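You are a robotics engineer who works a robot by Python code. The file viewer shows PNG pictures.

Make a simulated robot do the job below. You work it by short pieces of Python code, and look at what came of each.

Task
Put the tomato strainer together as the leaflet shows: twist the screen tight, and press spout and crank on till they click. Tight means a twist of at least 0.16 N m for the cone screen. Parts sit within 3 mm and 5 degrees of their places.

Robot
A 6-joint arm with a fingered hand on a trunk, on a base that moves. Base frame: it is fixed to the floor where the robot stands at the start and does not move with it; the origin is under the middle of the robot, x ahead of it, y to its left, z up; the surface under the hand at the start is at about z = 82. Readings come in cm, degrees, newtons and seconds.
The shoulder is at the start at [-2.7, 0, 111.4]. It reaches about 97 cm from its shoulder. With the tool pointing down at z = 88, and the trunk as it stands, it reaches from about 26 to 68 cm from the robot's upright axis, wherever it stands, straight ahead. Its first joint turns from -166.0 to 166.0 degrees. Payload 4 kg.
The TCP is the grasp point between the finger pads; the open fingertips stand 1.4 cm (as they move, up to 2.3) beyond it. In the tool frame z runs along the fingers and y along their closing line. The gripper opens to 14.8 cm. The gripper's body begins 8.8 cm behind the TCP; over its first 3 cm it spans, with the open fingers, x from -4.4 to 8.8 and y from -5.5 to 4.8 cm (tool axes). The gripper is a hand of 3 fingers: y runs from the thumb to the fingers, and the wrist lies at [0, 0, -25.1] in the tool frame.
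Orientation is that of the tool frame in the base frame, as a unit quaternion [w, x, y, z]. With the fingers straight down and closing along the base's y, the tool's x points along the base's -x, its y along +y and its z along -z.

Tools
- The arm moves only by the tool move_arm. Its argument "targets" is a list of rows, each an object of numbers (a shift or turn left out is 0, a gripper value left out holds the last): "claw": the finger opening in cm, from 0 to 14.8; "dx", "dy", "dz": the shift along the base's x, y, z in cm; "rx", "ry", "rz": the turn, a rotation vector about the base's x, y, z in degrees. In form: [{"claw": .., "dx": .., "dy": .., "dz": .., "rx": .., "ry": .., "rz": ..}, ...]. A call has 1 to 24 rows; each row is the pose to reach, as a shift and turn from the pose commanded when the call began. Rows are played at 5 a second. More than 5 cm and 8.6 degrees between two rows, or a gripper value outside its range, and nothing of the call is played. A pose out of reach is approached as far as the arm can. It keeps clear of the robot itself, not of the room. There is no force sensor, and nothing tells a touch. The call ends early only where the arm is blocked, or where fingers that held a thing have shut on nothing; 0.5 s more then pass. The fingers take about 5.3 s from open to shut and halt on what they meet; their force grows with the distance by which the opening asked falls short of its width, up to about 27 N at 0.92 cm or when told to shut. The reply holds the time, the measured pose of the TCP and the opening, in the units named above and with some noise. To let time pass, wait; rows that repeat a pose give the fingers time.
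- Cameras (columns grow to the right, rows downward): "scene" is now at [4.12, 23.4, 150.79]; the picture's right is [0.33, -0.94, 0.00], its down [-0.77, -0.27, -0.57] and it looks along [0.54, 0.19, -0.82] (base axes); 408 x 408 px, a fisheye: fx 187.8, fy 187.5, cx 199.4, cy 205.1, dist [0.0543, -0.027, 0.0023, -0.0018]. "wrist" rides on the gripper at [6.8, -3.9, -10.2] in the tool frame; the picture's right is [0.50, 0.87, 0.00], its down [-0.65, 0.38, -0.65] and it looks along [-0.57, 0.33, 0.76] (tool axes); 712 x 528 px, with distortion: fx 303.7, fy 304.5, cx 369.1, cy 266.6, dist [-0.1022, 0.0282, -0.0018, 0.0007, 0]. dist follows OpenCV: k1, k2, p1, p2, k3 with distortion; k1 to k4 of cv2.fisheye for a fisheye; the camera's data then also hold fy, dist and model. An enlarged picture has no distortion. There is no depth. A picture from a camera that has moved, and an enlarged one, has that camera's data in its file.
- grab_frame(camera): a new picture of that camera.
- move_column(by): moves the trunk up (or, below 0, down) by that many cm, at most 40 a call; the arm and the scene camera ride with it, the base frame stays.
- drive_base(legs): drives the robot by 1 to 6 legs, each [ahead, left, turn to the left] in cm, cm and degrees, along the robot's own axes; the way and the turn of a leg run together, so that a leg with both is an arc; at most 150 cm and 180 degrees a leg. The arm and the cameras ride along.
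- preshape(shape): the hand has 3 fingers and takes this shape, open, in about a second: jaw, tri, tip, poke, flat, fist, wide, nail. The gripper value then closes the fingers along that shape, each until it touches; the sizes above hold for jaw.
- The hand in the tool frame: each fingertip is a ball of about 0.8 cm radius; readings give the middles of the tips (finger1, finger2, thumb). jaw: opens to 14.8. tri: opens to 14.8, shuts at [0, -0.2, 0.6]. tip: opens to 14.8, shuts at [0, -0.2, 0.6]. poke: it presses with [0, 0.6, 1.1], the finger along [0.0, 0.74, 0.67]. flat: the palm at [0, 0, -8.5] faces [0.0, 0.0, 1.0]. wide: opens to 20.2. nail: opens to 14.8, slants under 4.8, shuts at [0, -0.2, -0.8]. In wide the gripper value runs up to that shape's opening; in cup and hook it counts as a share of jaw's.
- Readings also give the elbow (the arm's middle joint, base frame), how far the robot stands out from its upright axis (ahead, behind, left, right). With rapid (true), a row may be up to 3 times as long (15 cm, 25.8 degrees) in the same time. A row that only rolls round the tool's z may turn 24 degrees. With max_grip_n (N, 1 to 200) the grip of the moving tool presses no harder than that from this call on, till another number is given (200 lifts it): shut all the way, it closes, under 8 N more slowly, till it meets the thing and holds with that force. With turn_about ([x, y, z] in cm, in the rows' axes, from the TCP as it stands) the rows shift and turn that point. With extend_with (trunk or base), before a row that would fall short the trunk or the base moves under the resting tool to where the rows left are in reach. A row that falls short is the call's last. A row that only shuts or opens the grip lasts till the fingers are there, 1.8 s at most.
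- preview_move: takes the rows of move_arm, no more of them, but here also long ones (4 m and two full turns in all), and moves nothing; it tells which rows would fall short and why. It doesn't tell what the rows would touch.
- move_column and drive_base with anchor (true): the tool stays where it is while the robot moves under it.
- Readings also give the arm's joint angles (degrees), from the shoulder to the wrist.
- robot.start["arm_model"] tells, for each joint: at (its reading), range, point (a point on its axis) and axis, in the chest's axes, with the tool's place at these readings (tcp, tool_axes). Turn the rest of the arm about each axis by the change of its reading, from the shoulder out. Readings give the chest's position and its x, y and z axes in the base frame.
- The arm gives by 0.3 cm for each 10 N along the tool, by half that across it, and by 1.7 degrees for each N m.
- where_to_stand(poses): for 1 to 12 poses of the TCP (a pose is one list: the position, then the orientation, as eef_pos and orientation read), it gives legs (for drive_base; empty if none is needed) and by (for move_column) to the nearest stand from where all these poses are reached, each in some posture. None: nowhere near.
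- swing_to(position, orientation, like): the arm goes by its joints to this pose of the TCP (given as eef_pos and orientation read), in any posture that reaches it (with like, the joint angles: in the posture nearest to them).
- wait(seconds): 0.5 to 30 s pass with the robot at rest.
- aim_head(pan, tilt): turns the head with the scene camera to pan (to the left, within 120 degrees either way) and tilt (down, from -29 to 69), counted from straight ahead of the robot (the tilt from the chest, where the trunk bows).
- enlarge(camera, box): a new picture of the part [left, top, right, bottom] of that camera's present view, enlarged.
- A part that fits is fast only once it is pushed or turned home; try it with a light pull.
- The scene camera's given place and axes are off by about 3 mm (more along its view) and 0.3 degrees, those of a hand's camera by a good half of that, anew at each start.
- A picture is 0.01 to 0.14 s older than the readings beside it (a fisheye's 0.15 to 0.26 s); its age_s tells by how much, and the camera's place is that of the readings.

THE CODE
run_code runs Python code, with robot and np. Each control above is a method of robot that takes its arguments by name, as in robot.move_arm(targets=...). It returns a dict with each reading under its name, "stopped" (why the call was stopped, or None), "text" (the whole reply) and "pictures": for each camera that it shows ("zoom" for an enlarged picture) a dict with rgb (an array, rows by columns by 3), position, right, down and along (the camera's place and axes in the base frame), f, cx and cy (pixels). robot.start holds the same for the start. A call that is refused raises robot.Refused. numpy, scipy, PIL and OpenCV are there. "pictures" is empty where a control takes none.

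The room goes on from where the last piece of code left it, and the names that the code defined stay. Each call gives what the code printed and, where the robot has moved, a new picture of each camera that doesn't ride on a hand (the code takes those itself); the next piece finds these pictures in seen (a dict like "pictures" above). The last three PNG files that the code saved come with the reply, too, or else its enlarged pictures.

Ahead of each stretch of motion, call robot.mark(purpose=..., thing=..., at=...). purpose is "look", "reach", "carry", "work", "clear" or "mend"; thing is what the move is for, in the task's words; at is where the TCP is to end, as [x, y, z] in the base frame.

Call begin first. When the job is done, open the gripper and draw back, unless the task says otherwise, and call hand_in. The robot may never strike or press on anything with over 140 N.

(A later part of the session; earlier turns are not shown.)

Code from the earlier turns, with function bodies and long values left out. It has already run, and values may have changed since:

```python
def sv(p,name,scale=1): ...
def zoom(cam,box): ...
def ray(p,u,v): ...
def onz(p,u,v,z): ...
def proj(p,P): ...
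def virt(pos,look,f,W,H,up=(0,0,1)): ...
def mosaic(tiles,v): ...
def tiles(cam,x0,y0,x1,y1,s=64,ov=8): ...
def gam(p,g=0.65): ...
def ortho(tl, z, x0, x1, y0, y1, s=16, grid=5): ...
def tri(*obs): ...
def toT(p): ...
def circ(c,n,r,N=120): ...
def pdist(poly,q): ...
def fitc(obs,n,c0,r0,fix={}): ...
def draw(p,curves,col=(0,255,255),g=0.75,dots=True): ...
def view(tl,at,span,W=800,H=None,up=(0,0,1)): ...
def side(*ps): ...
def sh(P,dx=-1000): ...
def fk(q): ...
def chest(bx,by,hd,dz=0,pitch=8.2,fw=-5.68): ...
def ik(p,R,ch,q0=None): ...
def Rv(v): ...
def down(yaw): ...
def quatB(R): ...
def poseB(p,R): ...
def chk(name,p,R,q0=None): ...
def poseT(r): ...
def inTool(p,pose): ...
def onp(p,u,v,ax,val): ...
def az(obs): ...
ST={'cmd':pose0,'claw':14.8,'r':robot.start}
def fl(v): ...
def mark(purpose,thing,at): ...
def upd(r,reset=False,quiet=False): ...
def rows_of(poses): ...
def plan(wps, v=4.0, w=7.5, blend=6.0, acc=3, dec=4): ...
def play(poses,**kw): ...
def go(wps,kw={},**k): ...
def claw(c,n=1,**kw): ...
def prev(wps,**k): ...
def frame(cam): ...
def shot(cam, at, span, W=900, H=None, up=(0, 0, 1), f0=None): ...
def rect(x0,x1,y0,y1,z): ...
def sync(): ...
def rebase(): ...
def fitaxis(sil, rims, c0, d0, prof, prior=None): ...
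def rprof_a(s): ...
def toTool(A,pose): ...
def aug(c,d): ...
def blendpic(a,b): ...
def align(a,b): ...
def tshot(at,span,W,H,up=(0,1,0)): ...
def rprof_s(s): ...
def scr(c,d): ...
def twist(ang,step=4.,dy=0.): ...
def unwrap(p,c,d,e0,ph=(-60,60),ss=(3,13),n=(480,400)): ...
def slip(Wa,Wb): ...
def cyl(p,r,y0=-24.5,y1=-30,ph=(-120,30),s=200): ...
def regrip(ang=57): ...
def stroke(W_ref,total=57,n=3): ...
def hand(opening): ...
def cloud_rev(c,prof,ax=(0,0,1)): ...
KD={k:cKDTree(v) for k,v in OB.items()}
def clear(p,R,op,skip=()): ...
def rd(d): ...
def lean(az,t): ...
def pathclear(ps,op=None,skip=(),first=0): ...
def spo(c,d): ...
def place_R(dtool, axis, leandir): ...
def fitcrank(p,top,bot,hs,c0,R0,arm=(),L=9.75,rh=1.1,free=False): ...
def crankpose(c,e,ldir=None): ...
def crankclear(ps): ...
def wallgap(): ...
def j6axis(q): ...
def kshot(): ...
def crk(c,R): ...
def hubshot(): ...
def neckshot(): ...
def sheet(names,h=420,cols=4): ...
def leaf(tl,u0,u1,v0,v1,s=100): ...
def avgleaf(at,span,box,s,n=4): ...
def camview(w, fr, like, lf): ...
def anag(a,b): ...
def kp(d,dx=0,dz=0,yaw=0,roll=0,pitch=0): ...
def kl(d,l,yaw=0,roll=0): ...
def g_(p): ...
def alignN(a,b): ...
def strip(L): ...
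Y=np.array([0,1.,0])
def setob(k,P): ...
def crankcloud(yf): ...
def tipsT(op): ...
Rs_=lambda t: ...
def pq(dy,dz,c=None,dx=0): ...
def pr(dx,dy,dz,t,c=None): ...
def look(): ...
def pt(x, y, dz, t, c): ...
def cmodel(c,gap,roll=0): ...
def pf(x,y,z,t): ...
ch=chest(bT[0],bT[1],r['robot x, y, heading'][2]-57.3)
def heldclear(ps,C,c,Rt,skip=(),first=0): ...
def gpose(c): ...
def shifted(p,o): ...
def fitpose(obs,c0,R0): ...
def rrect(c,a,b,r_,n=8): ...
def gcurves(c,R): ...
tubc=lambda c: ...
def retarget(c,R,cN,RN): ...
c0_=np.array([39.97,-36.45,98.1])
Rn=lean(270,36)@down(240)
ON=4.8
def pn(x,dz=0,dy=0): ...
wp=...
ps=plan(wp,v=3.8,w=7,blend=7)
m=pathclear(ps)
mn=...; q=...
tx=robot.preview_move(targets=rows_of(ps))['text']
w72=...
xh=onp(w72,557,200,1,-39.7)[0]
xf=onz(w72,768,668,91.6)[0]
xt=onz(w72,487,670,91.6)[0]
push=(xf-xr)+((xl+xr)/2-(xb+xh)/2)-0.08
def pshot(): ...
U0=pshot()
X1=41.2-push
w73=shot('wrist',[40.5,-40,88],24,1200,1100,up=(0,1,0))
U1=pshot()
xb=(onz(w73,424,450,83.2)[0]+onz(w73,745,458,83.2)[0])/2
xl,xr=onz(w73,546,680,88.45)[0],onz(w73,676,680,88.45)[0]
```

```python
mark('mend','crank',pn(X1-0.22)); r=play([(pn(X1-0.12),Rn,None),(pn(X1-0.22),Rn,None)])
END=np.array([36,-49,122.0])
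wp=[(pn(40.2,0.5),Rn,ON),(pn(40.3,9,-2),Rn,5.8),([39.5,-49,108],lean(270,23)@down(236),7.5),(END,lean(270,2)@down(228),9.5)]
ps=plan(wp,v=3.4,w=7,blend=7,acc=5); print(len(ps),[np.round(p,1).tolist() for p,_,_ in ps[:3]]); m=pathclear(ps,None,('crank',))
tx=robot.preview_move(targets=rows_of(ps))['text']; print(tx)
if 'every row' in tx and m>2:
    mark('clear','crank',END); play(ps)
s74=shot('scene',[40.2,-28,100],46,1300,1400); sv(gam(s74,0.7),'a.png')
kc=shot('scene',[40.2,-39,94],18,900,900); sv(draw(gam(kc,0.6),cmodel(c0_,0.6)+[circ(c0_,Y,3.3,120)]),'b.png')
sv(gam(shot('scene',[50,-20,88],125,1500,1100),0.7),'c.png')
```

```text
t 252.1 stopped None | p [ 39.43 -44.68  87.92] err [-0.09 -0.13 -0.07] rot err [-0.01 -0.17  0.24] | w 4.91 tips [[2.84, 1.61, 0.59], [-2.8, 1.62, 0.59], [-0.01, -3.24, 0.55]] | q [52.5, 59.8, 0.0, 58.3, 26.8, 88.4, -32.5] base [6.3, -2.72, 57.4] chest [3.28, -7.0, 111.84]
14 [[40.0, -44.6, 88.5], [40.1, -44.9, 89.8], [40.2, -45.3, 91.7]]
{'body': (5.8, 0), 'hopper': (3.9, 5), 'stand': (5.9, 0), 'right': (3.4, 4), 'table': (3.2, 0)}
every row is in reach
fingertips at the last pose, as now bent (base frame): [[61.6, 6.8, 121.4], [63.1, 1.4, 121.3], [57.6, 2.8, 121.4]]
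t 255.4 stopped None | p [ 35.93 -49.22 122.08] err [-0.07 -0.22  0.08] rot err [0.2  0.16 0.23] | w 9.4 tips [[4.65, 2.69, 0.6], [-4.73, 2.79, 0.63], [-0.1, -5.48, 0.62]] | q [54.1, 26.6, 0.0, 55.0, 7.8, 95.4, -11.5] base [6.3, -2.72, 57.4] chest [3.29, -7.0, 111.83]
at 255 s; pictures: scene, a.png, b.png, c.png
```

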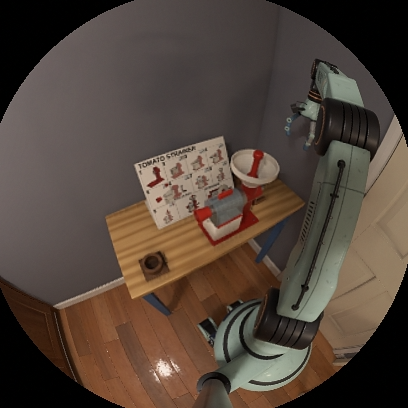

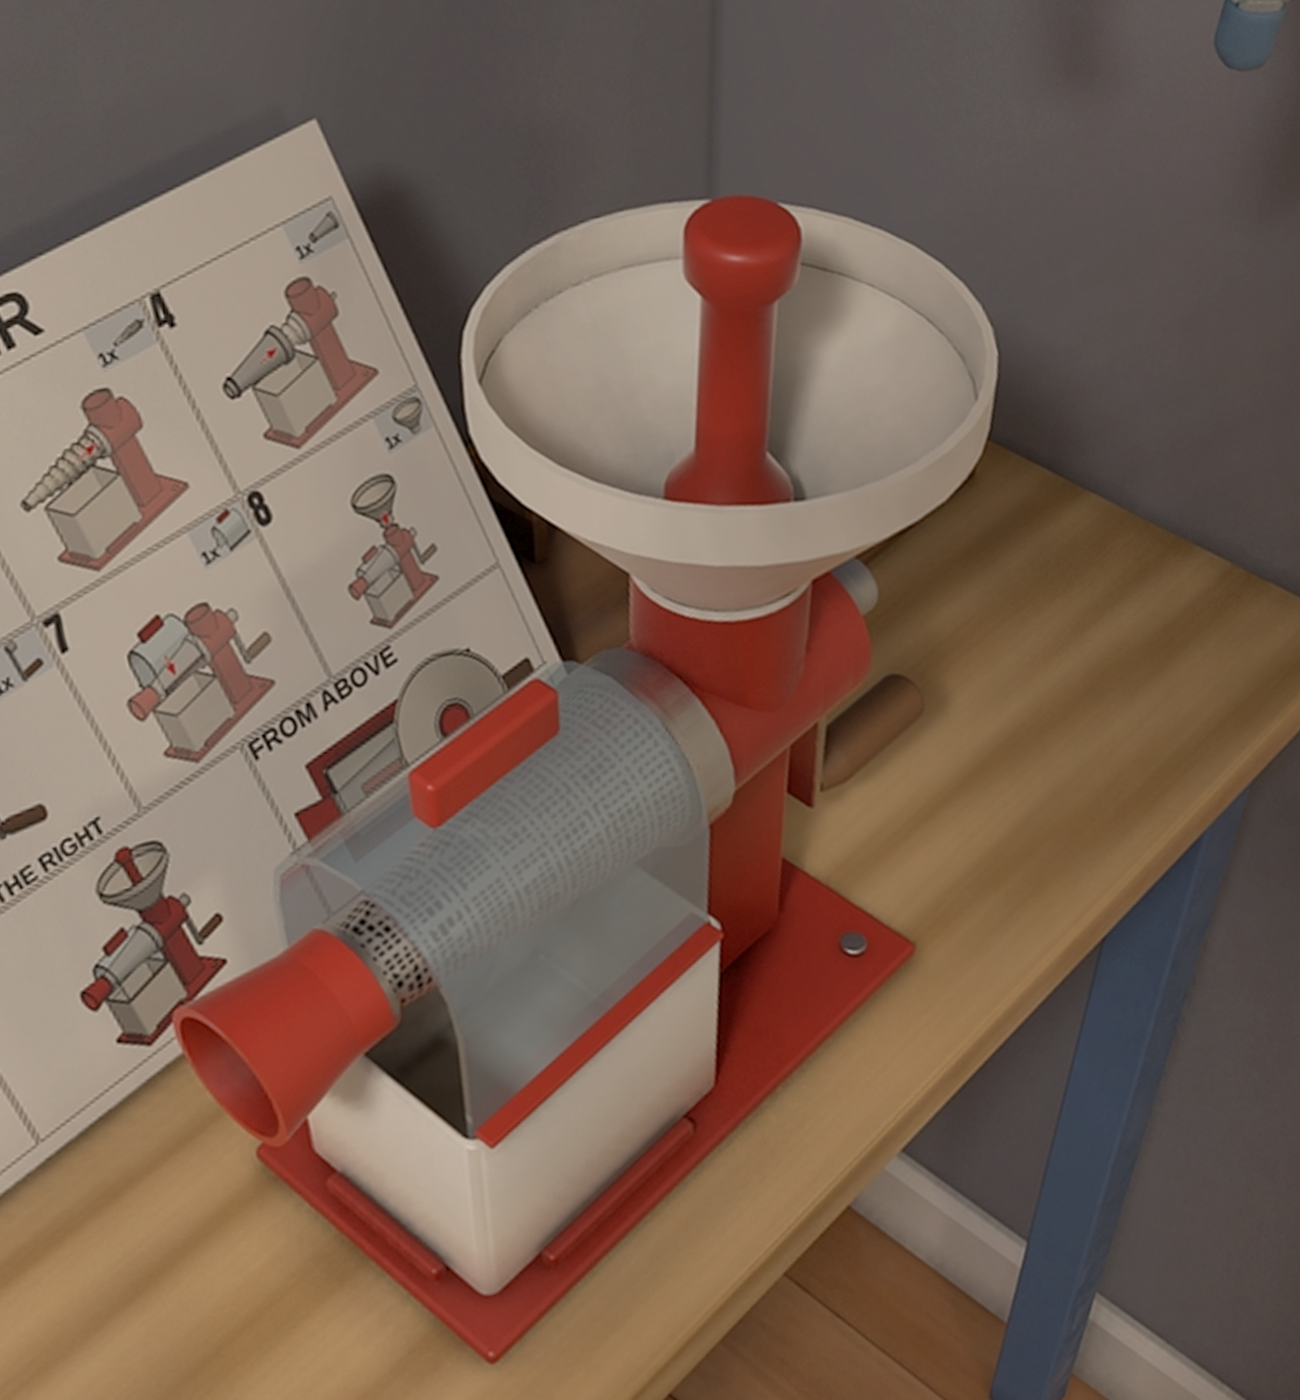

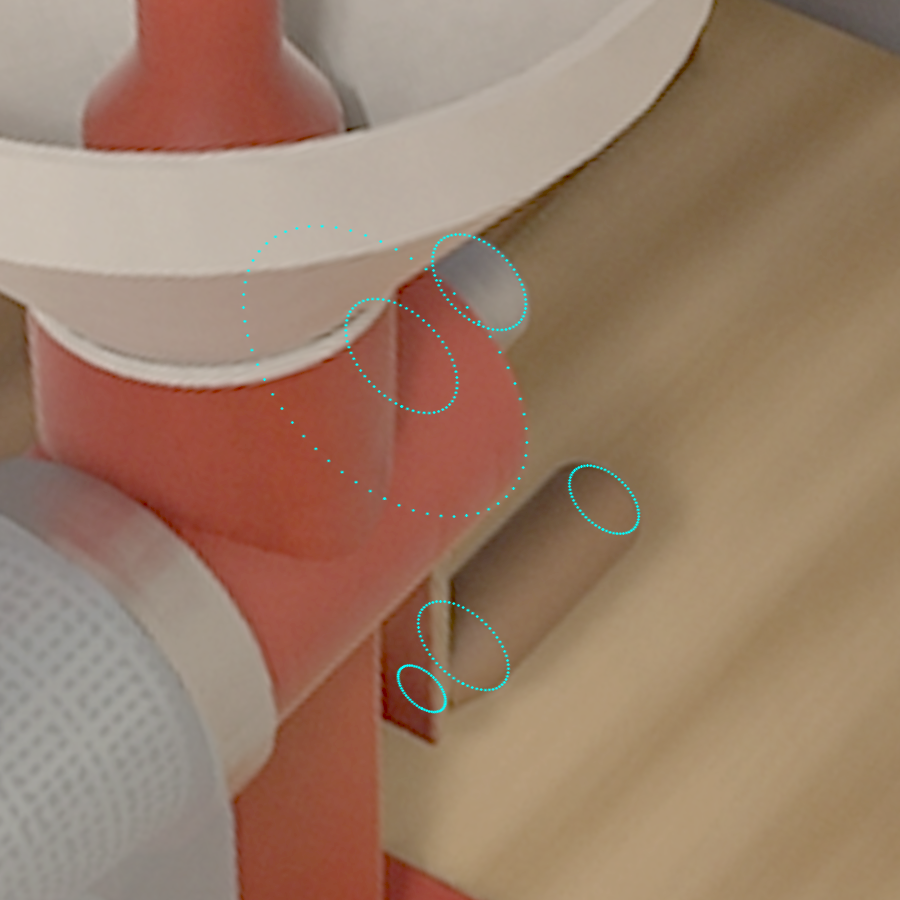

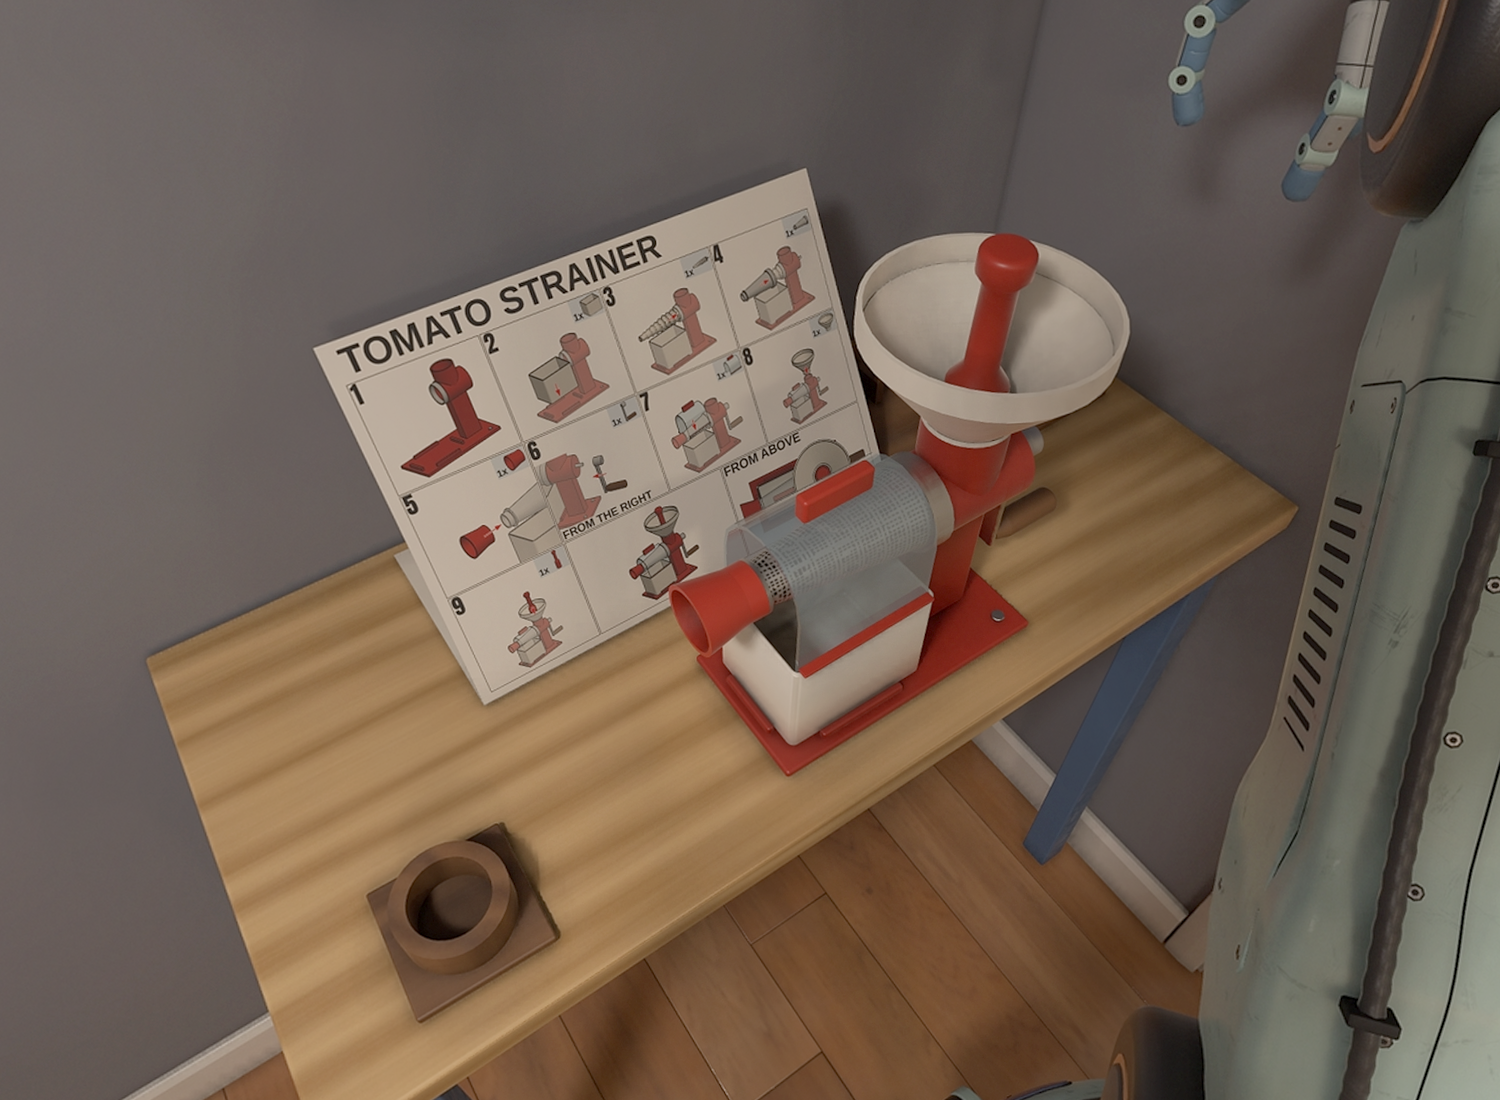

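```python
from PIL import Image
U2=pshot()
try:
    a=[np.asarray(x['rgb'] if isinstance(x,dict) else x) for x in (U1,U2)]
    print([x.shape for x in a])
    Image.fromarray(np.hstack(a).astype(np.uint8)).save('/tmp/final_pusher.png')
except Exception as e:
    print('err',e,type(U1),type(U2))
r=robot.grab_frame(camera='scene')
Image.fromarray(r['pictures']['scene']['rgb']).resize((1020,1020),Image.LANCZOS).save('/tmp/final_scene.png')
```

```text
[(900, 900, 3), (900, 900, 3)]
at 255 s; pictures: final_pusher.png, final_scene.png
```

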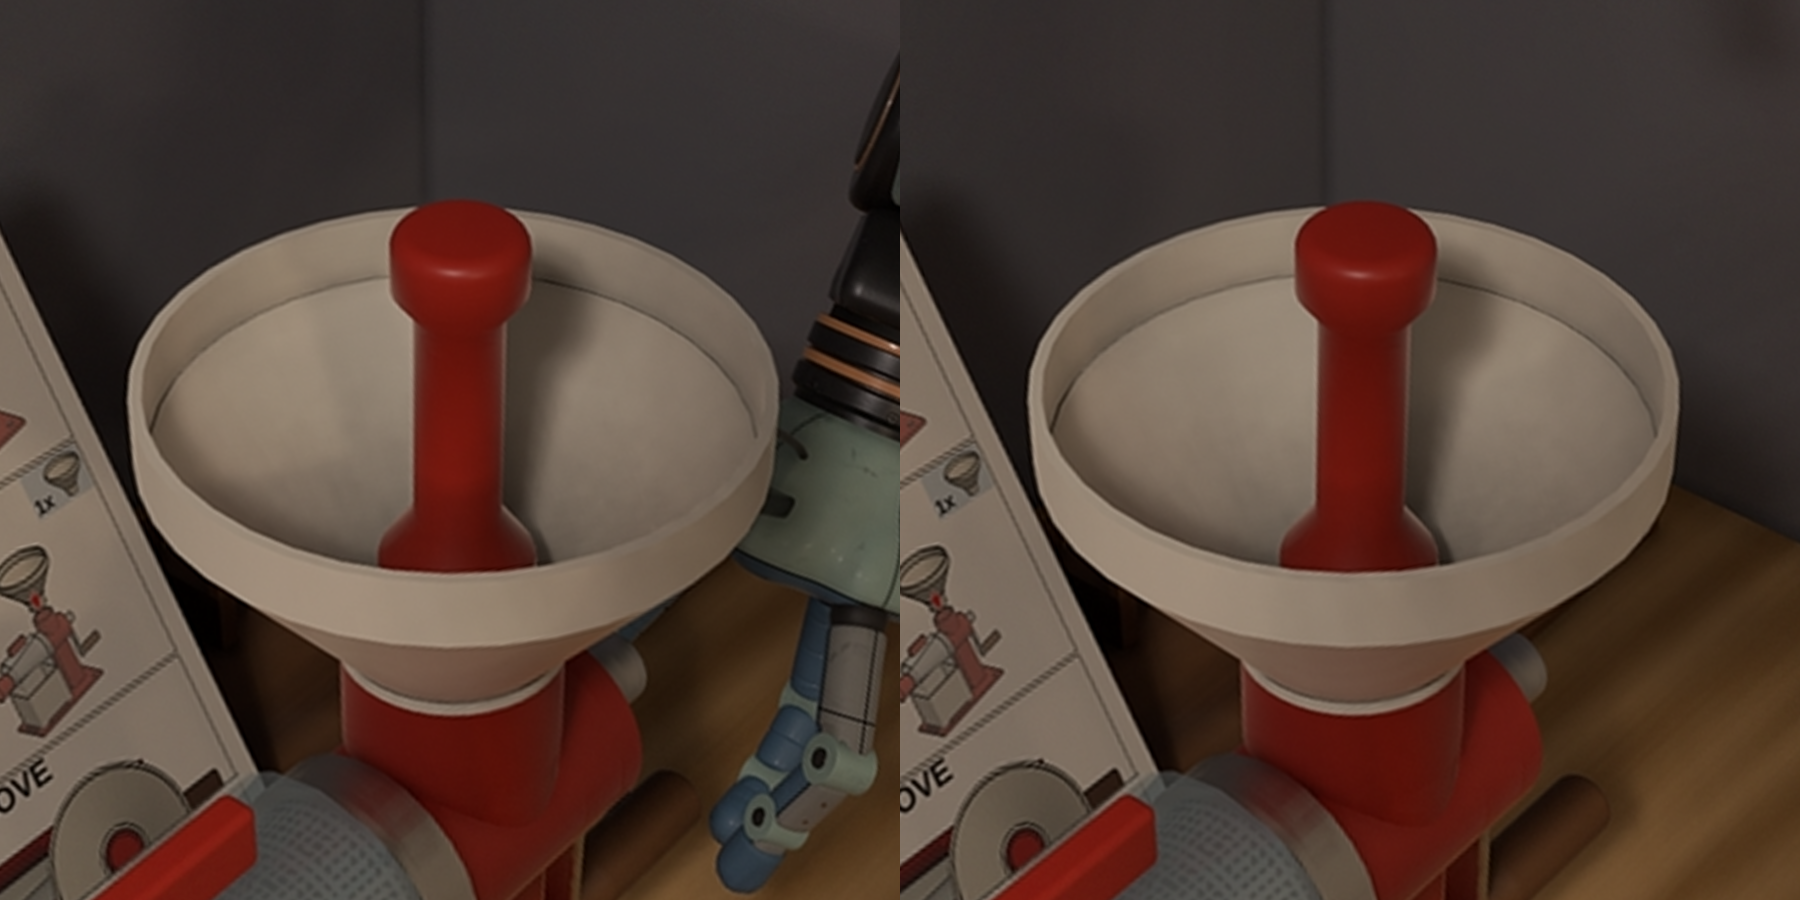

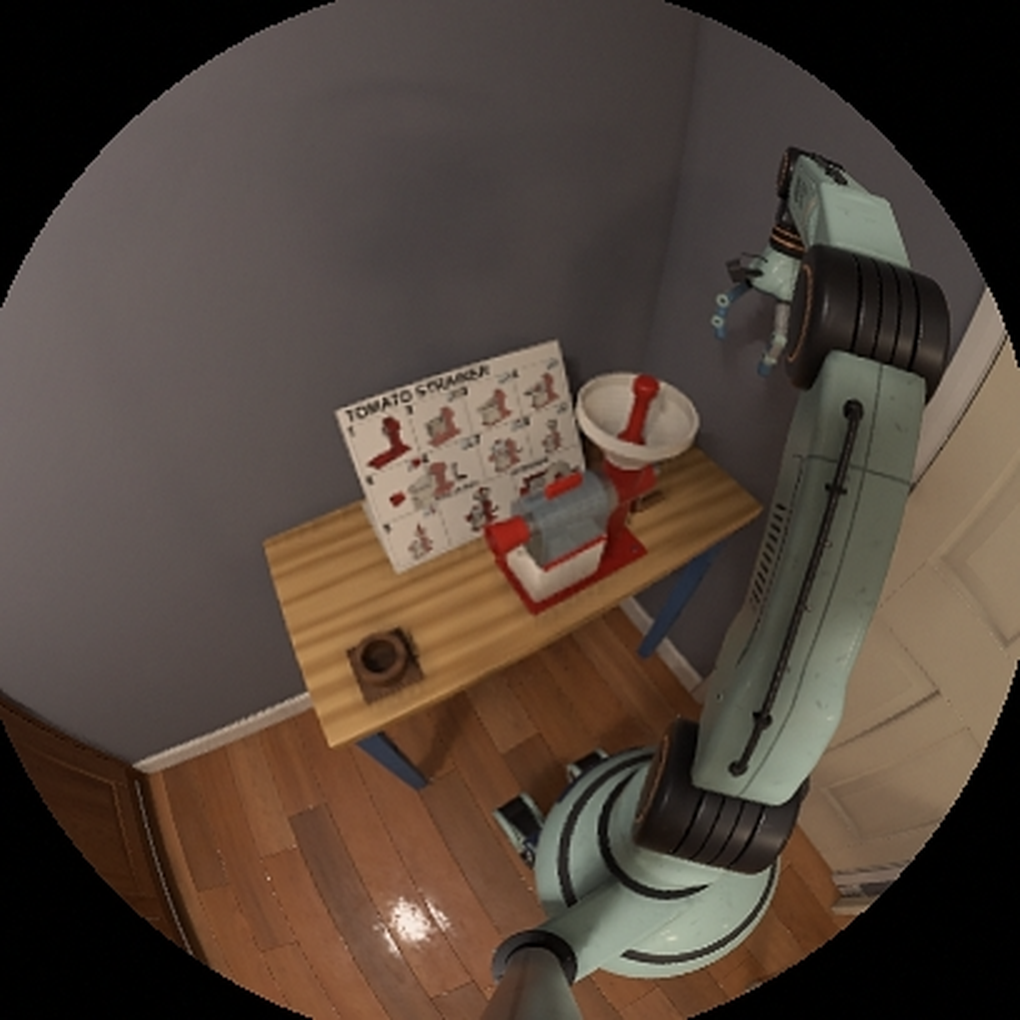

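Request:
hand_in()

```text
Handed in.
```

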